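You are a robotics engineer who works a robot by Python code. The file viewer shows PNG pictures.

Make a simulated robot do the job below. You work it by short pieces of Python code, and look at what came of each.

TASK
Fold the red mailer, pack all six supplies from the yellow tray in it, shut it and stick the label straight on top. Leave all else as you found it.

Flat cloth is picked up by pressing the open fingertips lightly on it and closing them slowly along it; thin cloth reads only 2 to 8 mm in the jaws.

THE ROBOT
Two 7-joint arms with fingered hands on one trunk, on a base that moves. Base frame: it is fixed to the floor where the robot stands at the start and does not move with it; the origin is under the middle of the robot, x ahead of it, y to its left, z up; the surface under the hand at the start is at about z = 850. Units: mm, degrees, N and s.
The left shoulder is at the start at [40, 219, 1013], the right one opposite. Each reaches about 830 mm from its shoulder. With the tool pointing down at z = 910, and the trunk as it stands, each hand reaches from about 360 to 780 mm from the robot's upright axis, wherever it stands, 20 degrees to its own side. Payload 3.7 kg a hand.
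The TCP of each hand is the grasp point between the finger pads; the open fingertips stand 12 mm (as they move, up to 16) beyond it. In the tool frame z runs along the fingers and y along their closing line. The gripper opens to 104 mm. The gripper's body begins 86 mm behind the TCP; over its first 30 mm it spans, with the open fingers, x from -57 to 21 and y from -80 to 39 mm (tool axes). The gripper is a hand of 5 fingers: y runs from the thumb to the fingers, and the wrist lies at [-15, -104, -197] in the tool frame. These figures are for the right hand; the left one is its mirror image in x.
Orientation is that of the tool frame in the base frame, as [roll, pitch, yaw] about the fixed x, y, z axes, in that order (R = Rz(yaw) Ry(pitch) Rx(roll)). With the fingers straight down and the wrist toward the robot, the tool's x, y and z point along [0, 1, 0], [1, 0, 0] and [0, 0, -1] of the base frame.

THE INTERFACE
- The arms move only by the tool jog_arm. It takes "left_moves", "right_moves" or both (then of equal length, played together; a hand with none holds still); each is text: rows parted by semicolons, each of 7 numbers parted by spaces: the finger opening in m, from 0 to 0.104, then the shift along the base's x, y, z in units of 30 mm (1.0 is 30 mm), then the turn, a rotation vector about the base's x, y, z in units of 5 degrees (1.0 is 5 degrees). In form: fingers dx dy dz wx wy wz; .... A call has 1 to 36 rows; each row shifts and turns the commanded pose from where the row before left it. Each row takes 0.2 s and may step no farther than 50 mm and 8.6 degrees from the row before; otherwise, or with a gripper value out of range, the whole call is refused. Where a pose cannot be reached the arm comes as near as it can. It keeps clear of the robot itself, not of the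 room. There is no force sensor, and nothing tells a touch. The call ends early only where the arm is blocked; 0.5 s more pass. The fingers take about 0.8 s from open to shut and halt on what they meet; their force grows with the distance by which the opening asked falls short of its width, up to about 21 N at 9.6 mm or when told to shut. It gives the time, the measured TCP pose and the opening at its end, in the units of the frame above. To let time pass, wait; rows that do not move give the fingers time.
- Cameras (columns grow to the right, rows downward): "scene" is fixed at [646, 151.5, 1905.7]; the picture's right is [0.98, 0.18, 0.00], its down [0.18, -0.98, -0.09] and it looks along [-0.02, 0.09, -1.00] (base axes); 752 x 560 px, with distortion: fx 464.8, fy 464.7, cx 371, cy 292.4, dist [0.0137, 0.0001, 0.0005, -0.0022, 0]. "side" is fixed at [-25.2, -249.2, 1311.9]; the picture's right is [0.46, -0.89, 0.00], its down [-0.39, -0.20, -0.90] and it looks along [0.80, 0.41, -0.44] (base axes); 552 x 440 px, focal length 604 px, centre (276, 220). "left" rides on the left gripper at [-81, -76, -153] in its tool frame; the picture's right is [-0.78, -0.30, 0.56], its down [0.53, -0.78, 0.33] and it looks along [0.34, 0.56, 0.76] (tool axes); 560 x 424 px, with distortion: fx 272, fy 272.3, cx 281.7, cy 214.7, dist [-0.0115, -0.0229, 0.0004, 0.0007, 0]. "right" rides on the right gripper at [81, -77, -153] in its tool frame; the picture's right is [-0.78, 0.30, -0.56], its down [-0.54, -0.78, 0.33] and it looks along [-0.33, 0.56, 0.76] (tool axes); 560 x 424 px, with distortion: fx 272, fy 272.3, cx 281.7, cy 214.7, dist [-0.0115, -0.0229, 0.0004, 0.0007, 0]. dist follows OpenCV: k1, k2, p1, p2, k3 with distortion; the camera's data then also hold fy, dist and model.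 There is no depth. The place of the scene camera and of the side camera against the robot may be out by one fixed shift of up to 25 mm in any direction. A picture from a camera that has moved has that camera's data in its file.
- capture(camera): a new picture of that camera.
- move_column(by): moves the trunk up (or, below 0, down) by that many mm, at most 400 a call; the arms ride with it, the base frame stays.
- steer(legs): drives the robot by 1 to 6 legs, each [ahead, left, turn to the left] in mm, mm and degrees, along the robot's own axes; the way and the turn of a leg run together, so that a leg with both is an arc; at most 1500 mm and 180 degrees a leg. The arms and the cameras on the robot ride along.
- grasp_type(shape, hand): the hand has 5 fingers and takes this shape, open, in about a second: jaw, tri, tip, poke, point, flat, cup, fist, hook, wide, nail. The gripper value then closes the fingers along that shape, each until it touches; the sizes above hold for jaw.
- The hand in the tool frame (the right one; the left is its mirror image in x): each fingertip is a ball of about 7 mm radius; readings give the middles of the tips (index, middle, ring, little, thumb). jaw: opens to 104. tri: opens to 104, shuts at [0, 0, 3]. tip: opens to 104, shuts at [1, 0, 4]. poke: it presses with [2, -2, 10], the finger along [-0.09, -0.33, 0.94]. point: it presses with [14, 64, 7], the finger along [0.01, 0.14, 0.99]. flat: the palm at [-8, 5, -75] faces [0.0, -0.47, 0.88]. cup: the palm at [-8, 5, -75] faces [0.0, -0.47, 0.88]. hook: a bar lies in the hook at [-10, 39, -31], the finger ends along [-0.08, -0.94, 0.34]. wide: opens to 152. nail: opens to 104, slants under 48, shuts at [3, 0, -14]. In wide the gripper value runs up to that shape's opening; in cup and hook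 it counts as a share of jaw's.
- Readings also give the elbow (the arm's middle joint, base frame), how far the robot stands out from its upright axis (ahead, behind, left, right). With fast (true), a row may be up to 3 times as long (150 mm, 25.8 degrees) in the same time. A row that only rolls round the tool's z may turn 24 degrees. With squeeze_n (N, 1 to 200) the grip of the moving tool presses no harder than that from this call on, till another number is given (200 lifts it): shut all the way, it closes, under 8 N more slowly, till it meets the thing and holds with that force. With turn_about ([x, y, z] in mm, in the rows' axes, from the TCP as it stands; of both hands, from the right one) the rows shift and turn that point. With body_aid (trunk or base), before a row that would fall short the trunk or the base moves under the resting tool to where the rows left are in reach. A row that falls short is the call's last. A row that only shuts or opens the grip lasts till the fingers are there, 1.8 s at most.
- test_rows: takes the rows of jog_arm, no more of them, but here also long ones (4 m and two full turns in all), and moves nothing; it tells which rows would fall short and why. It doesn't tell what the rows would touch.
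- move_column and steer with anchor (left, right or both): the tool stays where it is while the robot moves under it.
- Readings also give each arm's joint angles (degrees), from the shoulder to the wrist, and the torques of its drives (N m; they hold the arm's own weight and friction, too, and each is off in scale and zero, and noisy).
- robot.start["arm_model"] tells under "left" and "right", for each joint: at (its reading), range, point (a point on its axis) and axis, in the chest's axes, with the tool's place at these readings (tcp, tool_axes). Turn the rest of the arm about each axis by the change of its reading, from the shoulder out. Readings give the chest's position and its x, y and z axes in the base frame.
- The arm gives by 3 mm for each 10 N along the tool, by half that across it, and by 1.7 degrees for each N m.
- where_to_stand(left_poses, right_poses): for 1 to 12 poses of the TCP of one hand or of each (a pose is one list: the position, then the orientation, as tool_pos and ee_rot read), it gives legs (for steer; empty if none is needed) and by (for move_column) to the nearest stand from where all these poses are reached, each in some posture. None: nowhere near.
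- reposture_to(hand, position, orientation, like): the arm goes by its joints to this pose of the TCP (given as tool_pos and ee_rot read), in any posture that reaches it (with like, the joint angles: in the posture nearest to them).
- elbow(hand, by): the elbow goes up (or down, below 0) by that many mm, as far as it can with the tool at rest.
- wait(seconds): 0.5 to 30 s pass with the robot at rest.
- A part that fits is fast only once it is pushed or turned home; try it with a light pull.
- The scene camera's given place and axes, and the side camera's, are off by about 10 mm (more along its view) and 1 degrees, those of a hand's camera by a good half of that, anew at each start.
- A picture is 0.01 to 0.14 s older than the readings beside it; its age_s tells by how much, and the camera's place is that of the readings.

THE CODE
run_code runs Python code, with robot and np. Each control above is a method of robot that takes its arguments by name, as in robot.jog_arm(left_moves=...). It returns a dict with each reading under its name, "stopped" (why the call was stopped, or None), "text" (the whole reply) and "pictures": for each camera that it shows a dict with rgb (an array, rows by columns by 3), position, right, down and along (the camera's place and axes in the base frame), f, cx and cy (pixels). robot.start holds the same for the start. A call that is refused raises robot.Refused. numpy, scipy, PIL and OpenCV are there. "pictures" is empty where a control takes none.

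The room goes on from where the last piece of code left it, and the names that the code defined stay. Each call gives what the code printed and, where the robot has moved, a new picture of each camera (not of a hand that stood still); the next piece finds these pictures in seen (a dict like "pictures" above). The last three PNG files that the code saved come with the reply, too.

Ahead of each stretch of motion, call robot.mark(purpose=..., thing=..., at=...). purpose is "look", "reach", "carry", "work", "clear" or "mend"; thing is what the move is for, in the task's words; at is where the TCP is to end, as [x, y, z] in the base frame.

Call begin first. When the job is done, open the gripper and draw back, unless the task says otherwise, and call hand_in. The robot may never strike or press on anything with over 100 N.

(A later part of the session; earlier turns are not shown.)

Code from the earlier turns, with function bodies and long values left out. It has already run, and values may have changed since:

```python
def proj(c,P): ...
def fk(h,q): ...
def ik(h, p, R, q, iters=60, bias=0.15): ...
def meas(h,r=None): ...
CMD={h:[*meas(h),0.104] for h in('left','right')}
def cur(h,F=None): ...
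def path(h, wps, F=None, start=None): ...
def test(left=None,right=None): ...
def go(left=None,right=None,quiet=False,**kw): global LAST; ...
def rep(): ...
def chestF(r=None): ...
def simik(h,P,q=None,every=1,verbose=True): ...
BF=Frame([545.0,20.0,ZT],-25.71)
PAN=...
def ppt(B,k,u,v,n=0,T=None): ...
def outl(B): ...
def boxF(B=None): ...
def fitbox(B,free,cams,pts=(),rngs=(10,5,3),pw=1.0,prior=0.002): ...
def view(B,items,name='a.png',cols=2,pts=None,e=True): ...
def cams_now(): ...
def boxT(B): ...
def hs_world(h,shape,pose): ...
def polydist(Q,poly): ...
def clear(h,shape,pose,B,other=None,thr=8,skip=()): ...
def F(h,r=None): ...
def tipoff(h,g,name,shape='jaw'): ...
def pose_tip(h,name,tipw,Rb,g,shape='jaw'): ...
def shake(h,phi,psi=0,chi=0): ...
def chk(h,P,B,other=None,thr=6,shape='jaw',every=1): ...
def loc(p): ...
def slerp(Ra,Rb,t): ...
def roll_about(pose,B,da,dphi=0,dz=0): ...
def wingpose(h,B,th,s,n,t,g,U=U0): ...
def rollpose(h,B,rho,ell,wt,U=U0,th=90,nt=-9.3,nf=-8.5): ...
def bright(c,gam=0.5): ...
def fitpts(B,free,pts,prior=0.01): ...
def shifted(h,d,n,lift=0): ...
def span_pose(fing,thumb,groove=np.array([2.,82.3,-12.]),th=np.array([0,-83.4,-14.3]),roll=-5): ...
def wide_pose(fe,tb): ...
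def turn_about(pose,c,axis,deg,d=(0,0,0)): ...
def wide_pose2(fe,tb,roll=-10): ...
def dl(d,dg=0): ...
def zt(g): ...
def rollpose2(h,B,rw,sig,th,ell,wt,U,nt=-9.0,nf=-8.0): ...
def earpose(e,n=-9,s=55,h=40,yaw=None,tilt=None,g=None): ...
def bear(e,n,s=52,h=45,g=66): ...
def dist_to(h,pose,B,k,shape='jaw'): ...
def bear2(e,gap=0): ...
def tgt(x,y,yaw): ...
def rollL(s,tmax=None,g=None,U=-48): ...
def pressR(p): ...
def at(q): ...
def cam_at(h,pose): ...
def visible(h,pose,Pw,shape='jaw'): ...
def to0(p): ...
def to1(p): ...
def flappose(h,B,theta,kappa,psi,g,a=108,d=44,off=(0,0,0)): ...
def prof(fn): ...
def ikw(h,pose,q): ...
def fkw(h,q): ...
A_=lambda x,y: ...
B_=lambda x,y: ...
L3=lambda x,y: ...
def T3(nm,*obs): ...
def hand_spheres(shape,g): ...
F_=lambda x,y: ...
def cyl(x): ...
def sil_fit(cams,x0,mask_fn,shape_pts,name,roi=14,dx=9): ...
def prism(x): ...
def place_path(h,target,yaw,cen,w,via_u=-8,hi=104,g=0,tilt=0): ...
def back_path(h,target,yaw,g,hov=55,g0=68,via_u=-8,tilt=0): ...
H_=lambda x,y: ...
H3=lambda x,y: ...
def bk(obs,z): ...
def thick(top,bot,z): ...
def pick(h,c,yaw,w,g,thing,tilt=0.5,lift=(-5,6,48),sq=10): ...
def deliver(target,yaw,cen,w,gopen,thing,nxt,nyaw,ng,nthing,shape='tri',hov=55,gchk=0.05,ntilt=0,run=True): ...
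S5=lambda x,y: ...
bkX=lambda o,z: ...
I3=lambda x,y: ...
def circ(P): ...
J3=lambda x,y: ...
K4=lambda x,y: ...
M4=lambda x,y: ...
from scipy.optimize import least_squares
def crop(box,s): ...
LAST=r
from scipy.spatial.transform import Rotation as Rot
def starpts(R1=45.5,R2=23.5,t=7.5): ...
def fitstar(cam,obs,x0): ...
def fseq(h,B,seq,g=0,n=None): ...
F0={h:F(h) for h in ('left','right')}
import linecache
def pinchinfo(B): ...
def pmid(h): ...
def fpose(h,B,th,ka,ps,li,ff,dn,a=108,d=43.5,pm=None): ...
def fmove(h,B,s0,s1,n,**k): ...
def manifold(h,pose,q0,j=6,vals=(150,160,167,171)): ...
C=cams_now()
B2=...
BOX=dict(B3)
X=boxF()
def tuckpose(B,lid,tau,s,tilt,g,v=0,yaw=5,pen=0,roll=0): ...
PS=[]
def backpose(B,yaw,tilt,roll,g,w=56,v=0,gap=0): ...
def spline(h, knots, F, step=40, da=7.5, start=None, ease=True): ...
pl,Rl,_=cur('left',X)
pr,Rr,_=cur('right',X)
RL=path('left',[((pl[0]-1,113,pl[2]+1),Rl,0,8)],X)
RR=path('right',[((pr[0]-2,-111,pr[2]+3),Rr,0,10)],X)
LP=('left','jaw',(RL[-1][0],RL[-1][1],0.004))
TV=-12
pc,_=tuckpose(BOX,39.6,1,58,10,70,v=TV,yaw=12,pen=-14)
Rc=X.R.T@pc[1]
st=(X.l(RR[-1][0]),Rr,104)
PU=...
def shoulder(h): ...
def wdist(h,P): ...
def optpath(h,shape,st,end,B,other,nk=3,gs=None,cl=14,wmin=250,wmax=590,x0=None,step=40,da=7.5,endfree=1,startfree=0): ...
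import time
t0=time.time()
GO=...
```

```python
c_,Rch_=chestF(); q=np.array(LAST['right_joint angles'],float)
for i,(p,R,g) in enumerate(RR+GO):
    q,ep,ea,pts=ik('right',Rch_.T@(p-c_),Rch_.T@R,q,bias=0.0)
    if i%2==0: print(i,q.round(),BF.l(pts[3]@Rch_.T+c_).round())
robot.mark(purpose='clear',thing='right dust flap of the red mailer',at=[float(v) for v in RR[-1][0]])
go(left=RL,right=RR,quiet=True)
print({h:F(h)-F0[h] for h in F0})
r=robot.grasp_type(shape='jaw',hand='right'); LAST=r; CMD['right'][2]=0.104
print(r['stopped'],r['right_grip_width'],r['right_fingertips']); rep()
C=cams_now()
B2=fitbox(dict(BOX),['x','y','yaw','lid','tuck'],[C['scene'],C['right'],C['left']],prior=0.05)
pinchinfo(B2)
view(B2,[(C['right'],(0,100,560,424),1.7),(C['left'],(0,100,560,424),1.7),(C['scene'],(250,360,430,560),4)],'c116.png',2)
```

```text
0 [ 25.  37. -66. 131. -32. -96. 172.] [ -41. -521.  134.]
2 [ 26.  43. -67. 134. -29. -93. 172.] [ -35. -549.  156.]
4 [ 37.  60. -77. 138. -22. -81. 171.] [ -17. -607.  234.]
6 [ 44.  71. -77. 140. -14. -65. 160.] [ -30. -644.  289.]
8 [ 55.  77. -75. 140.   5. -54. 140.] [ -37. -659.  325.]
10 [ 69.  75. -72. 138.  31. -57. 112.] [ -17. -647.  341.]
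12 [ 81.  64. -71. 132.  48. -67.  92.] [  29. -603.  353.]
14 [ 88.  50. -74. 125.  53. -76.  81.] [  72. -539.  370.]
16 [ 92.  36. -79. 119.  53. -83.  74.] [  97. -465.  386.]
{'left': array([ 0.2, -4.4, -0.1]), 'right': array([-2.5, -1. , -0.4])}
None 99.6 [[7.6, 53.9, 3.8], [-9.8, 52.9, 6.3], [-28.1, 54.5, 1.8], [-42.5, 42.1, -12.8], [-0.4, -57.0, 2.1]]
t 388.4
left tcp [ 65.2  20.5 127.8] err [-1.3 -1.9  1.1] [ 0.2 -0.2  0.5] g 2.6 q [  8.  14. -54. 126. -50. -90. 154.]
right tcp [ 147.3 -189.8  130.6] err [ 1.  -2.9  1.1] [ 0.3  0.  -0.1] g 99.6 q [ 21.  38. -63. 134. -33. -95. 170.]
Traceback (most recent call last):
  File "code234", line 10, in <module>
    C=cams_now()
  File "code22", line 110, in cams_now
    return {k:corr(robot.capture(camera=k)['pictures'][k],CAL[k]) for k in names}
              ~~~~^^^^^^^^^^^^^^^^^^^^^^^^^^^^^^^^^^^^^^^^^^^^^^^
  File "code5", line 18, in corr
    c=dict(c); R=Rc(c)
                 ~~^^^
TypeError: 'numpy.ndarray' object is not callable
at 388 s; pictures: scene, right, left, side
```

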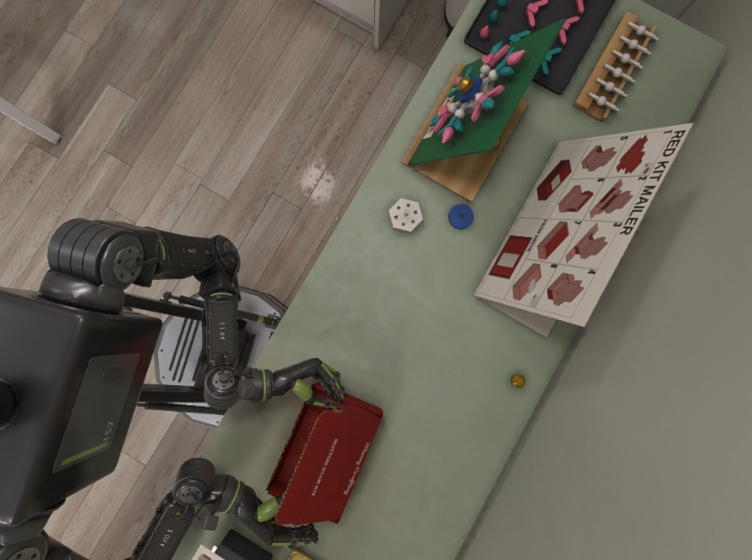

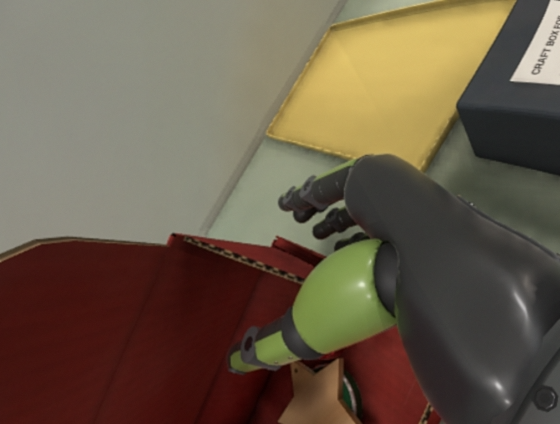

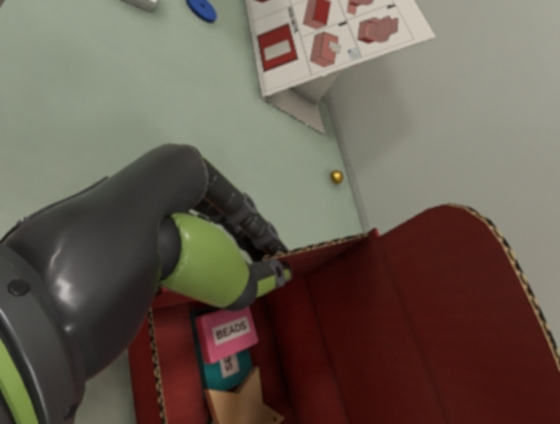

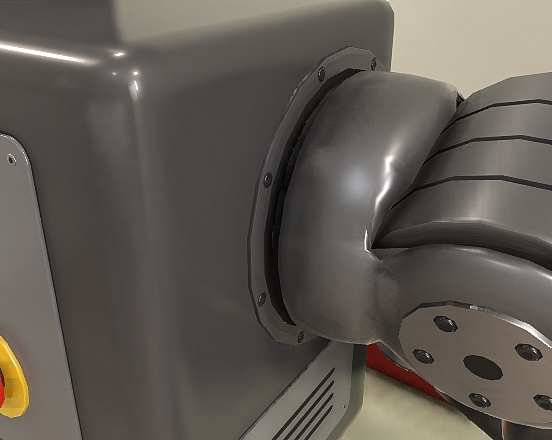

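```python
import ast
def restore(name):
    found=None
    for n in range(1,240):
        s_=''.join(linecache.getlines('code%d'%n))
        try: tr=ast.parse(s_)
        except: continue
        for nd in tr.body:
            if isinstance(nd,ast.FunctionDef) and nd.name==name: found=(n,ast.get_source_segment(s_,nd))
    print(found); exec(found[1],globals())
Rtk=Rc.copy()
restore('Rc')
# list defs that are no longer functions
alld=set()
for n in range(1,240):
    s_=''.join(linecache.getlines('code%d'%n))
    try: alld|={nd.name for nd in ast.parse(s_).body if isinstance(nd,ast.FunctionDef)}
    except: pass
print('shadowed:',[k for k in alld if not callable(globals().get(k))]); print(sorted(alld))
C=cams_now()
B2=fitbox(dict(BOX,yaw=9,x=104,y=-62),['x','y','yaw','lid'],[C['scene']],prior=0.02,rngs=(16,10,5,3))
B2=fitbox(B2,['x','y','yaw','lid','tuck'],[C['scene'],C['right'],C['left']],prior=0.05)
pinchinfo(B2)
view(B2,[(C['right'],(0,100,560,424),1.7),(C['left'],(0,100,560,424),1.7),(C['scene'],(240,360,420,560),4)],'c116.png',2)
```

```text
(2, "def Rc(c):\n    M=np.array([c['right'],c['down'],c['along']],float)\n    U,_,Vt=np.linalg.svd(M); return U@Vt")
shadowed: ['res', 'fw']
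['F', 'Kd', 'P_', 'Rc', 'Rt', 'Rz', 'T3', 'arcF', 'arcpose', 'at', 'at_tip', 'avg', 'axes', 'back', 'back_path', 'backpose', 'bear', 'bear2', 'bk', 'boxF', 'boxT', 'bright', 'cam_at', 'cams_now', 'cc', 'chain', 'chestF', 'chk', 'circ', 'clear', 'corr', 'crop', 'cur', 'cyl', 'deliver', 'densify', 'dist_to', 'dl', 'dragpath', 'earpose', 'edges', 'enh', 'err', 'euler', 'fitbox', 'fitpts', 'fitstar', 'fk', 'fkw', 'flappose', 'fmove', 'force', 'fpose', 'fseq', 'fw', 'gcols', 'go', 'grid', 'hand_spheres', 'hit_tool', 'hs_world', 'ik', 'ikw', 'inpanel', 'interp', 'jac', 'lerp', 'lh', 'loc', 'lt', 'manifold', 'match', 'meas', 'mirror', 'model_pts', 'nearest_fit', 'nrm', 'onx', 'onx_side', 'optpath', 'ori', 'oriv', 'outl', 'pad', 'parA', 'parB', 'patch', 'path', 'pick', 'pinchinfo', 'place_path', 'pmid', 'polydist', 'polys', 'poseA', 'pose_tip', 'ppt', 'pressR', 'prism', 'prof', 'proj', 'ray', 'rect', 'redness', 'rep', 'res', 'res2', 'resample', 'restore', 'resync', 'rod', 'rollL', 'roll_about', 'rollpose', 'rollpose2', 'rollv', 'rotm', 'rows', 'samples', 'save', 'scoop', 'shake', 'shifted', 'shoulder', 'show', 'sil_fit', 'silmask', 'simik', 'slerp', 'span_pose', 'spline', 'starpts', 'std', 'stepA', 'stepA2', 'stepA3', 'stepB', 'sync', 'test', 'tgt', 'thick', 'tile', 'tilted', 'tipoff', 'tips', 'to0', 'to1', 'toolcam', 'track', 'tri', 'tuckpose', 'turn_about', 'view', 'visible', 'warp', 'wdist', 'wide_pose', 'wide_pose2', 'wingpose', 'zoom', 'zt']
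{'x': (111.0, 0.6), 'y': (-95.5, 0.6), 'yaw': (12.0, 0.3), 'lid': (41.5, 1.1)} n [83] med 0.41
{'x': (109.5, 0.4), 'y': (-92.7, 0.3), 'yaw': (12.5, 0.2), 'lid': (42.5, 0.5), 'tuck': (-6.9, 1.4)} n [84, 54] med 0.42
left [[108.9, 40.1, -10.0], [98.5, 52.2, -11.1], [93.6, 66.9, -5.1], [91.2, 86.1, -6.4], [109.8, 42.1, 1.7]]
right [[62.5, -2.6, -40.7], [52.1, 11.0, -36.4], [44.9, 28.4, -37.8], [53.6, 50.1, -32.7], [113.2, 24.4, 54.5]]
at 388 s; pictures: c116.png
```

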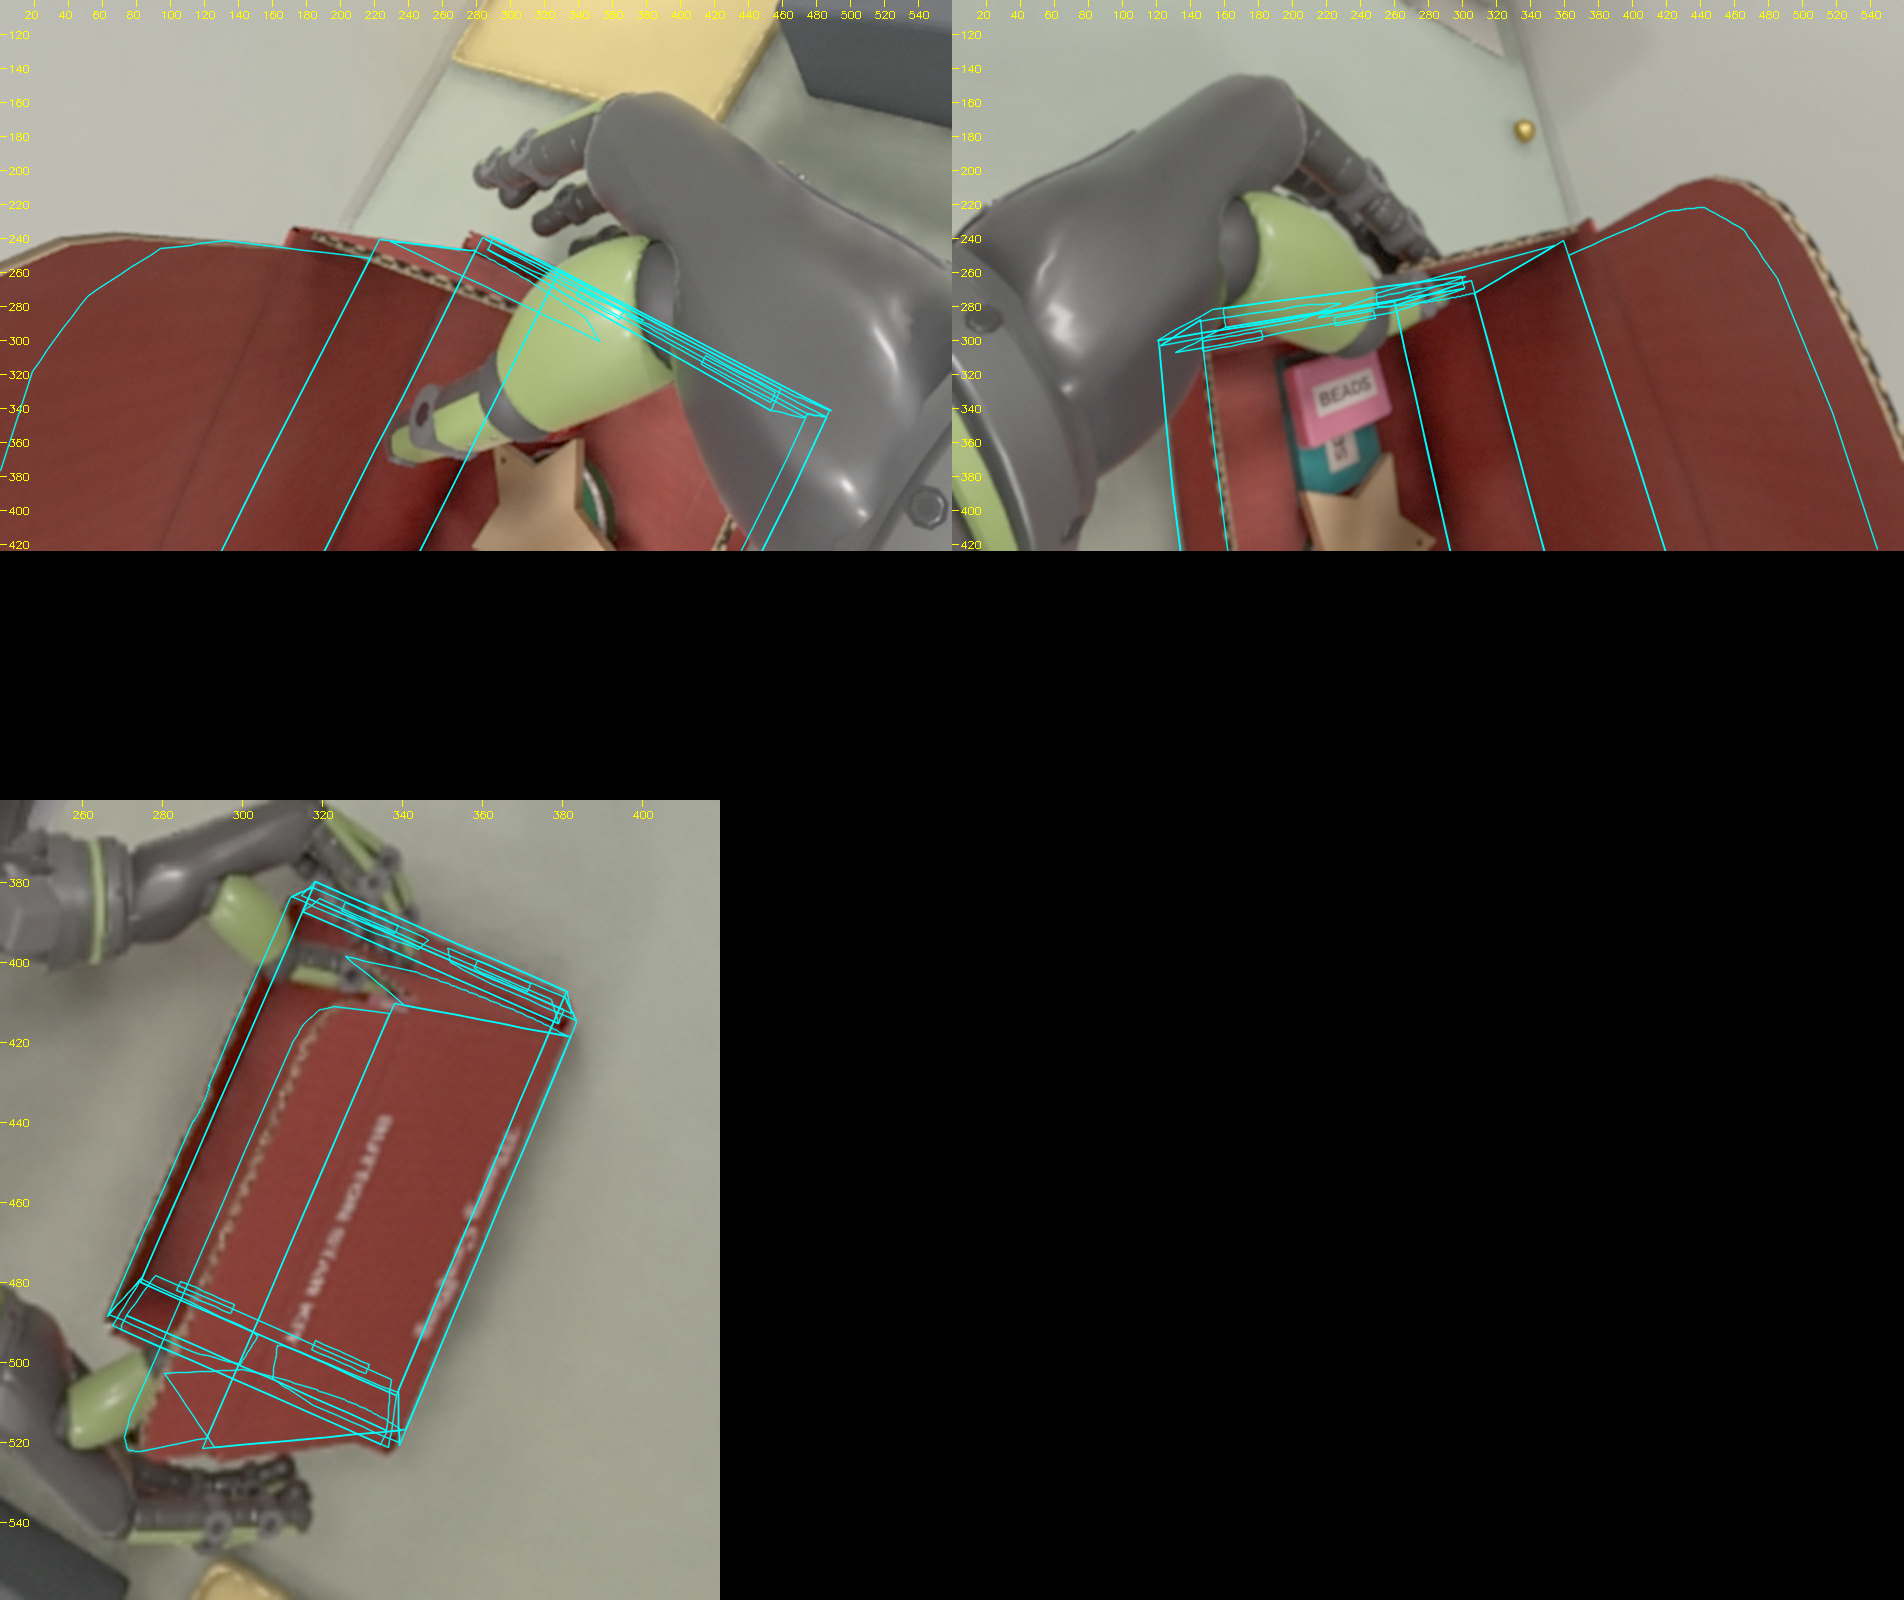

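```python
pts=[(C['right'],'lid',297.6,-107.4,(172,235)),(C['left'],'lid',297.6,107.4,(375,230)),(C['scene'],'lid',297.6,-107.4,(294,525)),(C['scene'],'lid',297.6,107.4,(341,410)),(C['scene'],'bw',147.7,-115.7,(337.5,522))]
B3=fitbox(dict(B2,tuck=1,lid=38),['x','y','yaw','lid','rx','ry','z'],[C['scene']],pts=pts,prior=0.05,rngs=(0,))
B3=fitbox(B3,['x','y','yaw','lid','tuck','rx','ry','z'],[C['scene'],C['right'],C['left']],pts=pts,prior=0.05,rngs=(6,4,3))
pinchinfo(B3)
view(B3,[(C['right'],(0,100,560,424),1.7),(C['left'],(0,100,560,424),1.7),(C['scene'],(240,360,420,560),4),(C['right'],(150,200,350,330),4.5)],'c117.png',2)
```

```text
{'x': (109.0, 11.0), 'y': (-96.3, 2.4), 'yaw': (12.9, 0.8), 'lid': (35.3, 8.6), 'rx': (-2.6, 0.3), 'ry': (-2.2, 8.6), 'z': (2.6, 11.9)} n [] med 0.5
{'x': (116.2, 1.2), 'y': (-93.4, 0.3), 'yaw': (13.6, 0.2), 'lid': (30.8, 1.4), 'tuck': (-7.9, 4.2), 'rx': (-2.2, 0.1), 'ry': (-7.0, 1.2), 'z': (-3.2, 1.9)} n [93, 65, 14] med 0.48
left [[101.4, 46.3, -7.1], [90.1, 57.4, -8.8], [83.8, 71.8, -3.5], [79.9, 90.7, -5.5], [101.8, 48.7, 4.5]]
right [[52.1, 8.6, -43.7], [40.7, 21.1, -38.8], [32.1, 37.9, -39.4], [39.1, 60.1, -33.7], [102.7, 36.6, 51.3]]
at 388 s; pictures: c117.png
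```

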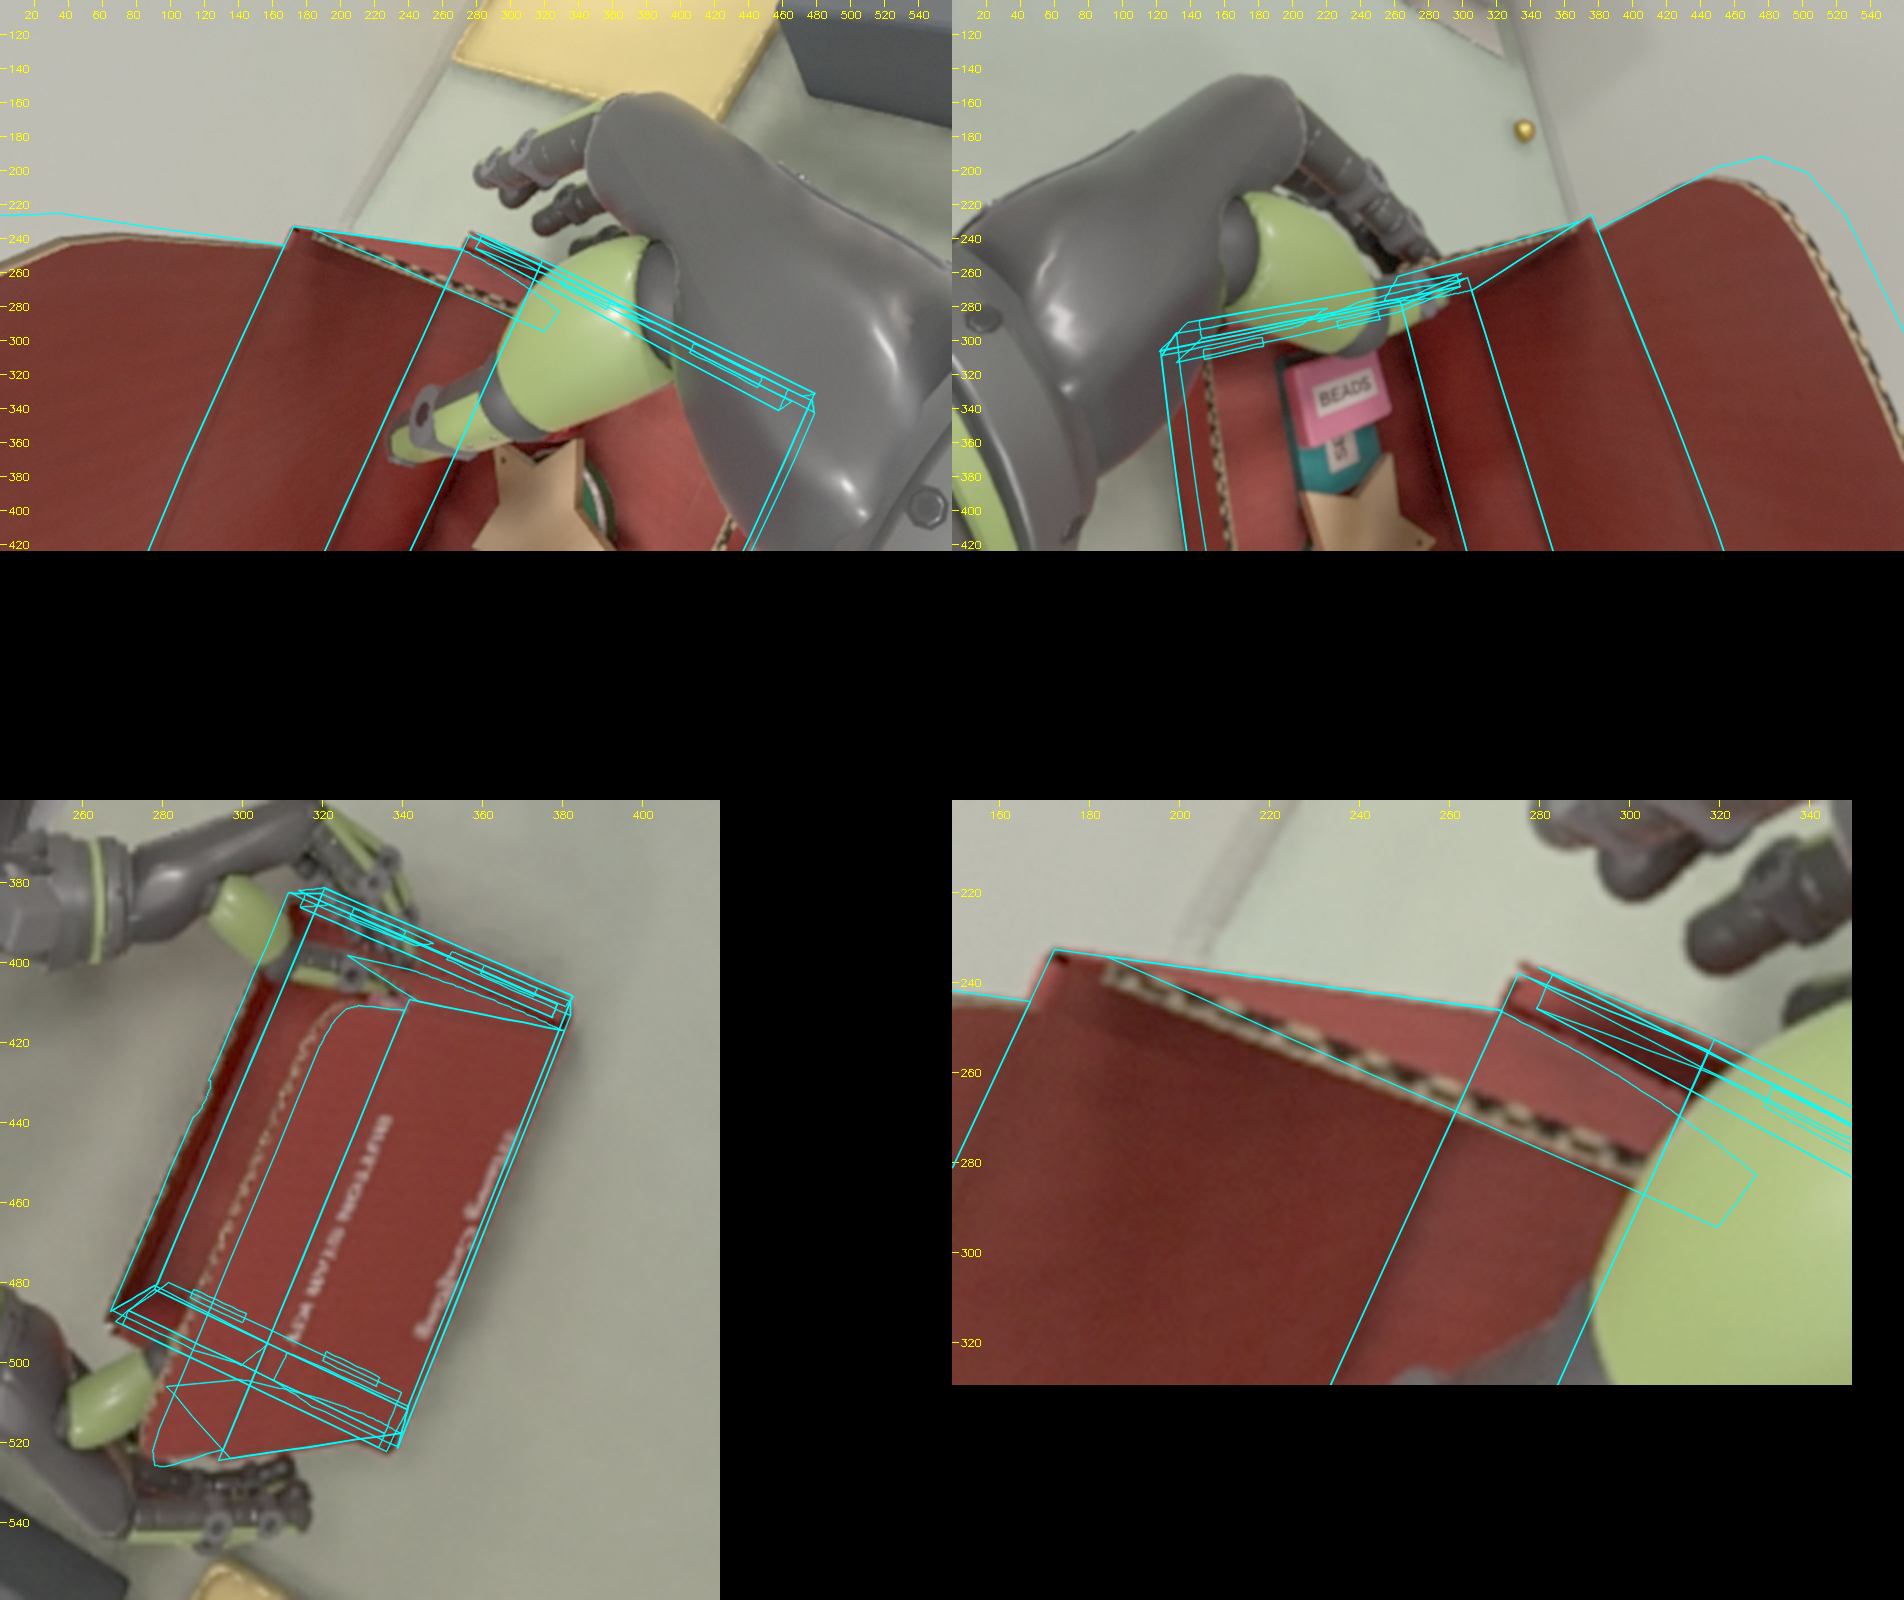

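```python
def fitman(B,free,pts=(),lines=(),prior=0.02,ground=True):
    # pts:(cam,panel,u,v,px) ; lines:(cam,panel,(u0,v0),(u1,v1),px)
    B=dict(B); x00=np.array([B[k] for k in free],float)
    def mk(x):
        b=dict(B); b.update(zip(free,x))
        if ground: b['z']=abs(np.radians(b['rx']))*120+abs(np.radians(b['ry']))*78
        return b
    def f(x):
        b=mk(x); T=boxT(b); r=list((x-x00)*prior)
        for c,k,u,v,q in pts: r+=list(proj(c,ppt(b,k,u,v,0,T))-q)
        for c,k,a0,a1,q in lines:
            P=np.array([ppt(b,k,*(np.array(a0)+(np.array(a1)-np.array(a0))*t),0,T) for t in np.linspace(0,1,41)]); uv=proj(c,P)
            d=np.nan_to_num(np.linalg.norm(uv-q,axis=1),nan=1e9); i=min(max(int(np.argmin(d)),0),39); t=uv[i+1]-uv[i]; t/=np.linalg.norm(t)
            r.append(np.nan_to_num((np.array(q)-uv[i])@[t[1],-t[0]],nan=50))
        return np.array(r)
    s=least_squares(f,x00,loss='soft_l1'); b=mk(s.x); sd=np.sqrt(np.diag(np.linalg.pinv(s.jac.T@s.jac)))
    print({k:(round(float(b[k]),1),round(float(e),1)) for k,e in zip(free,sd)},np.round(s.fun[len(free):],1)); return b
TT=((362.8,83),(362.8,-83)); FT=((-147.7,115),(-147.7,-115)); TR=((297.6,-102.3),(344,-102.3)); TL=((297.6,102.3),(344,102.3))
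lines=[(C['left'],'tuck',*TT,(521,283)),(C['left'],'tuck',*TT,(555,358)),(C['scene'],'tuck',*TT,(316.5,419)),(C['scene'],'tuck',*TT,(285,491)),
(C['left'],'fw',*FT,(152,315)),(C['left'],'fw',*FT,(160,418)),(C['right'],'fw',*FT,(426,408)),(C['scene'],'fw',*FT,(300.5,410)),(C['scene'],'fw',*FT,(272,475)),(C['right'],'tuck',*TR,(100,240)),(C['left'],'tuck',*TL,(420,213))]
pts2=pts+[(C['right'],'bw',147.7,-115.7,(276,237)),(C['scene'],'bw',147.7,115.7,(382.5,414))]
B4=fitman(dict(B3,ry=0,lid=37,tuck=1,x=109),['x','y','yaw','lid','tuck','rx','ry','fw','bw'],pts2,lines,prior=0.1)
pinchinfo(B4)
view(dict(B4,dR=87),[(C['right'],(0,100,560,424),1.7),(C['left'],(0,100,560,424),1.7),(C['scene'],(240,360,420,560),4)],'c118.png',2)
```

```text
{'x': (109.8, 5.8), 'y': (-96.1, 1.6), 'yaw': (13.3, 0.3), 'lid': (36.2, 4.8), 'tuck': (2.9, 0.8), 'rx': (-2.5, 0.2), 'ry': (0.0, 2.4), 'fw': (88.7, 5.5), 'bw': (87.5, 4.9)} [ 0.8 -3.9 -0.5 -2.6  0.5  0.   1.1 -0.1  1.3  0.4 -0.  -0.1 -0.3  0.1 -0.1 -0.2  1.9  0.9  0.2 -7.5  3.  -1.1 -1.8  0.4 -1.8]
left [[102.9, 46.2, -8.0], [91.6, 57.2, -9.8], [85.3, 71.6, -4.5], [81.3, 90.6, -6.5], [103.3, 48.6, 3.7]]
right [[52.4, 9.0, -42.7], [41.1, 21.5, -37.7], [32.4, 38.3, -38.2], [39.4, 60.5, -32.5], [103.4, 36.9, 52.1]]
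at 388 s; pictures: c118.png
```

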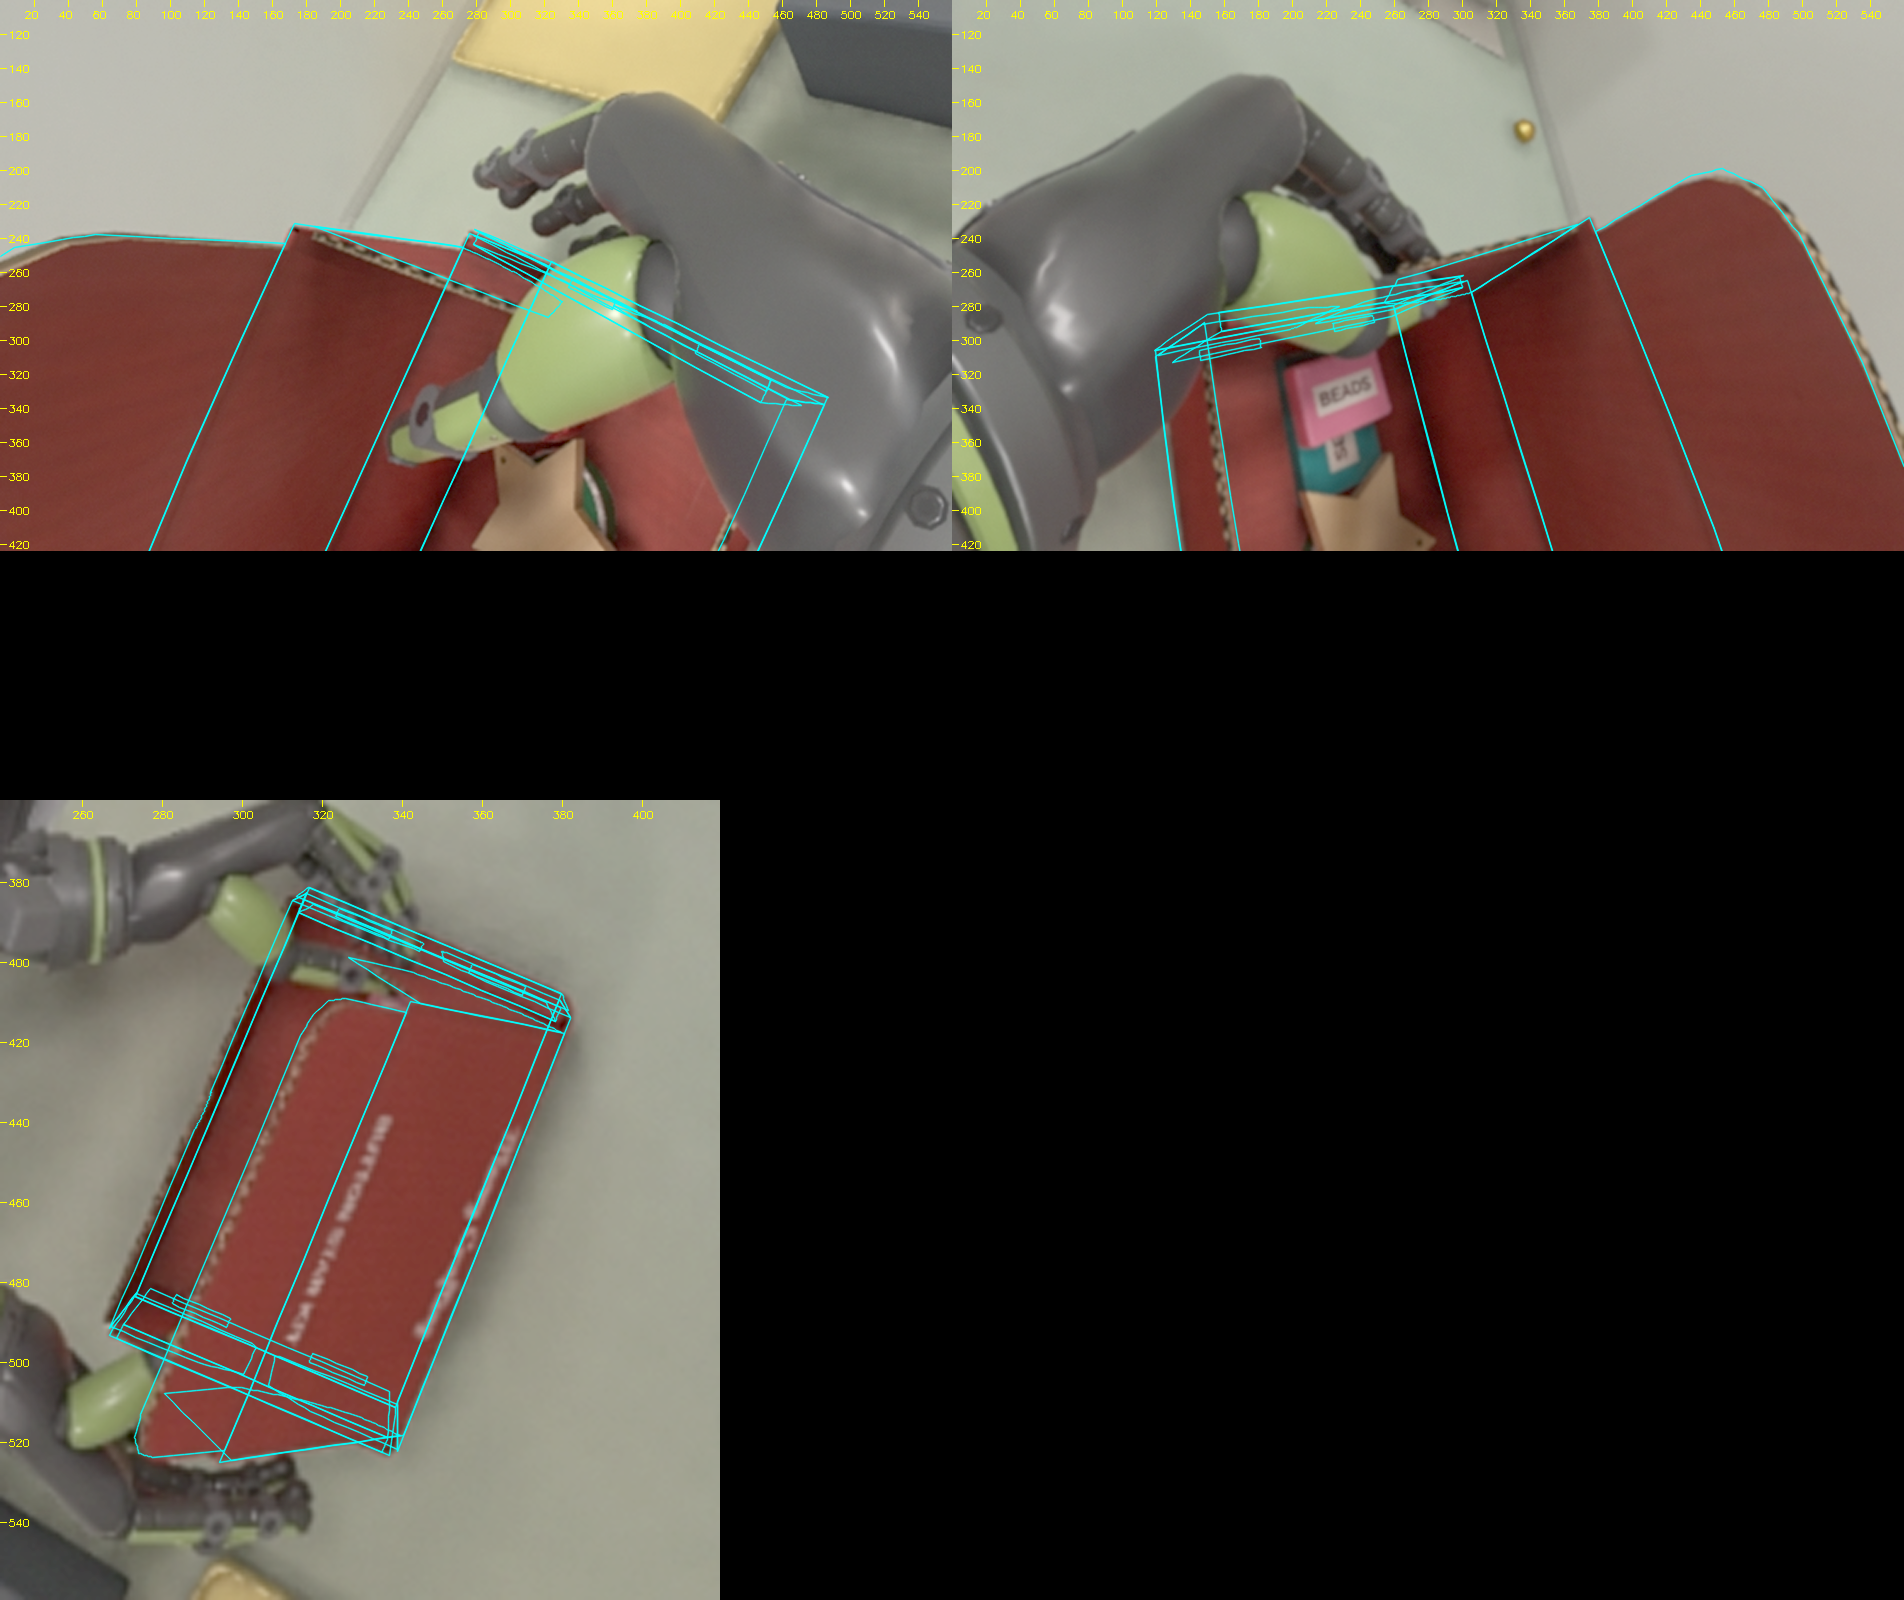

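```python
BOX=dict(B4,fw=86.5,bw=86.5,lid=37.2,x=110.3,ry=0,dR=87,dL=89,tuck=2); X=boxF()
LP=('left','jaw',(meas('left')[0],CMD['left'][1],0.004))
print(clear('right','jaw',(meas('right')[0],CMD['right'][1],0.104),BOX,other=LP,thr=25))
st=cur('right',X); print(st[0])
pc,_=tuckpose(BOX,37.2,2,57,10,70,v=-15,yaw=18,pen=-14); Rtk=X.R.T@pc[1]; print(X.l(pc[0]))
t0=time.time()
GO=optpath('right','jaw',st,(X.l(pc[0]),Rtk,70),BOX,LP,nk=4,x0=[[10,-150,150,2,-1,4],[18,-170,186,3,-1,6],[25,-145,255,2,2,5],[35,-80,287,1,2,3]],wmin=248,cl=16)
print(time.time()-t0,len(GO),wdist('right',GO)); print([X.l(p[0]).round().tolist() for p in GO])
chk('right',GO,BOX,other=LP,thr=14)
t=test(right=GO)
```

```text
{'dR': (10, 'th0'), 'oR': (25, 'ringtip')}
[ 14.25 -96.61 129.47]
[ 22.52   8.97 271.71]
cost 115 [[-7.0, -107.0, 161.0, 8.0, -11.0, 10.0], [14.0, -141.0, 201.0, 11.0, -9.0, 15.0], [37.0, -127.0, 250.0, 8.0, -2.0, 12.0], [40.0, -74.0, 272.0, 4.0, 0.0, 7.0]]
87.17465233802795 17 [273, 263, 256, 250, 248, 248, 252, 255, 257, 262, 269, 277, 286, 296, 307, 323, 334]
[[10.0, -97.0, 134.0], [2.0, -98.0, 142.0], [-5.0, -100.0, 151.0], [-7.0, -106.0, 160.0], [-5.0, -117.0, 171.0], [2.0, -129.0, 183.0], [11.0, -139.0, 197.0], [20.0, -143.0, 213.0], [28.0, -140.0, 229.0], [35.0, -133.0, 243.0], [39.0, -121.0, 256.0], [42.0, -106.0, 265.0], [42.0, -87.0, 270.0], [39.0, -64.0, 273.0], [33.0, -37.0, 273.0], [27.0, -7.0, 272.0], [23.0, 9.0, 272.0]]
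  right 16 [ 23.   9. 272.] {'tuck': (13, 'thtip')}
17 rows: every row is in reach
right fingertips at the last pose, as now bent (base frame): [[679.0, -100.0, 1128.0], [680.0, -117.0, 1126.0], [682.0, -134.0, 1130.0], [669.0, -150.0, 1142.0], [571.0, -118.0, 1110.0]]
at 388 s; pictures: scene, side
```

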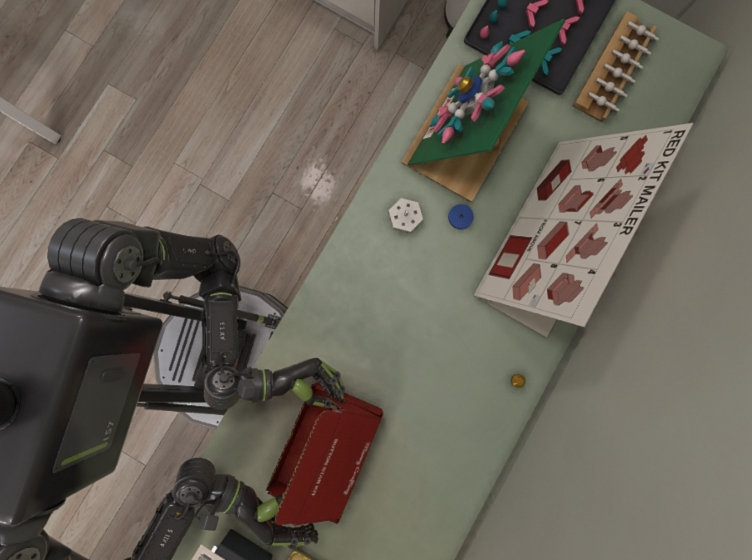

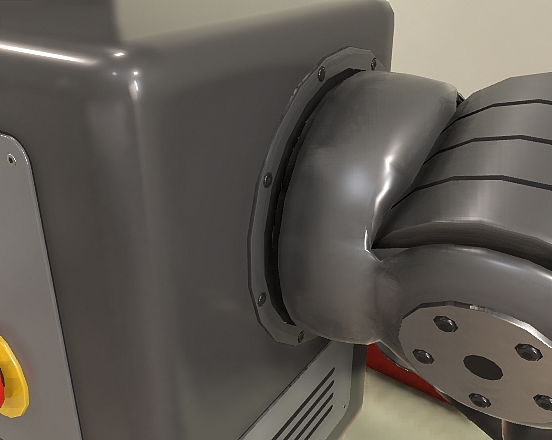

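```python
robot.mark(purpose='reach',thing='tuck flap of the red mailer',at=[float(v) for v in GO[-1][0]])
go(right=GO); print(BF.l(LAST['right_elbow']),{h:F(h) for h in F0},LAST['right_fingertips'])
C=cams_now()
view(BOX,[(C['right'],(0,100,560,424),1.7),(C['left'],(0,0,560,424),1.7),(C['scene'],(240,360,420,560),4)],'c119.png',2)
```

```text
t 392.4
left tcp [ 64.9  21.2 127.5] err [-1.6 -1.3  0.8] [ 0.3 -0.2  0.1] g 1.2 q [  8.  14. -54. 126. -50. -90. 154.]
right tcp [129.3 -84.7 273.4] err [-0.8 -2.5  1.7] [0.3 0.4 0.2] g 71.7 q [ 83.  30. -66. 122.  49. -98.  69.]
[ 106.53 -425.95  344.3 ] {'left': array([ 0.3, -0.6, -2.3]), 'right': array([ 5.8,  8.7, -6. ])} [[6.5, 42.1, 3.8], [-10.7, 41.7, 4.4], [-27.6, 43.4, 0.0], [-43.4, 43.8, -13.1], [-0.1, -42.6, 3.4]]
at 392 s; pictures: scene, right, side, c119.png
```

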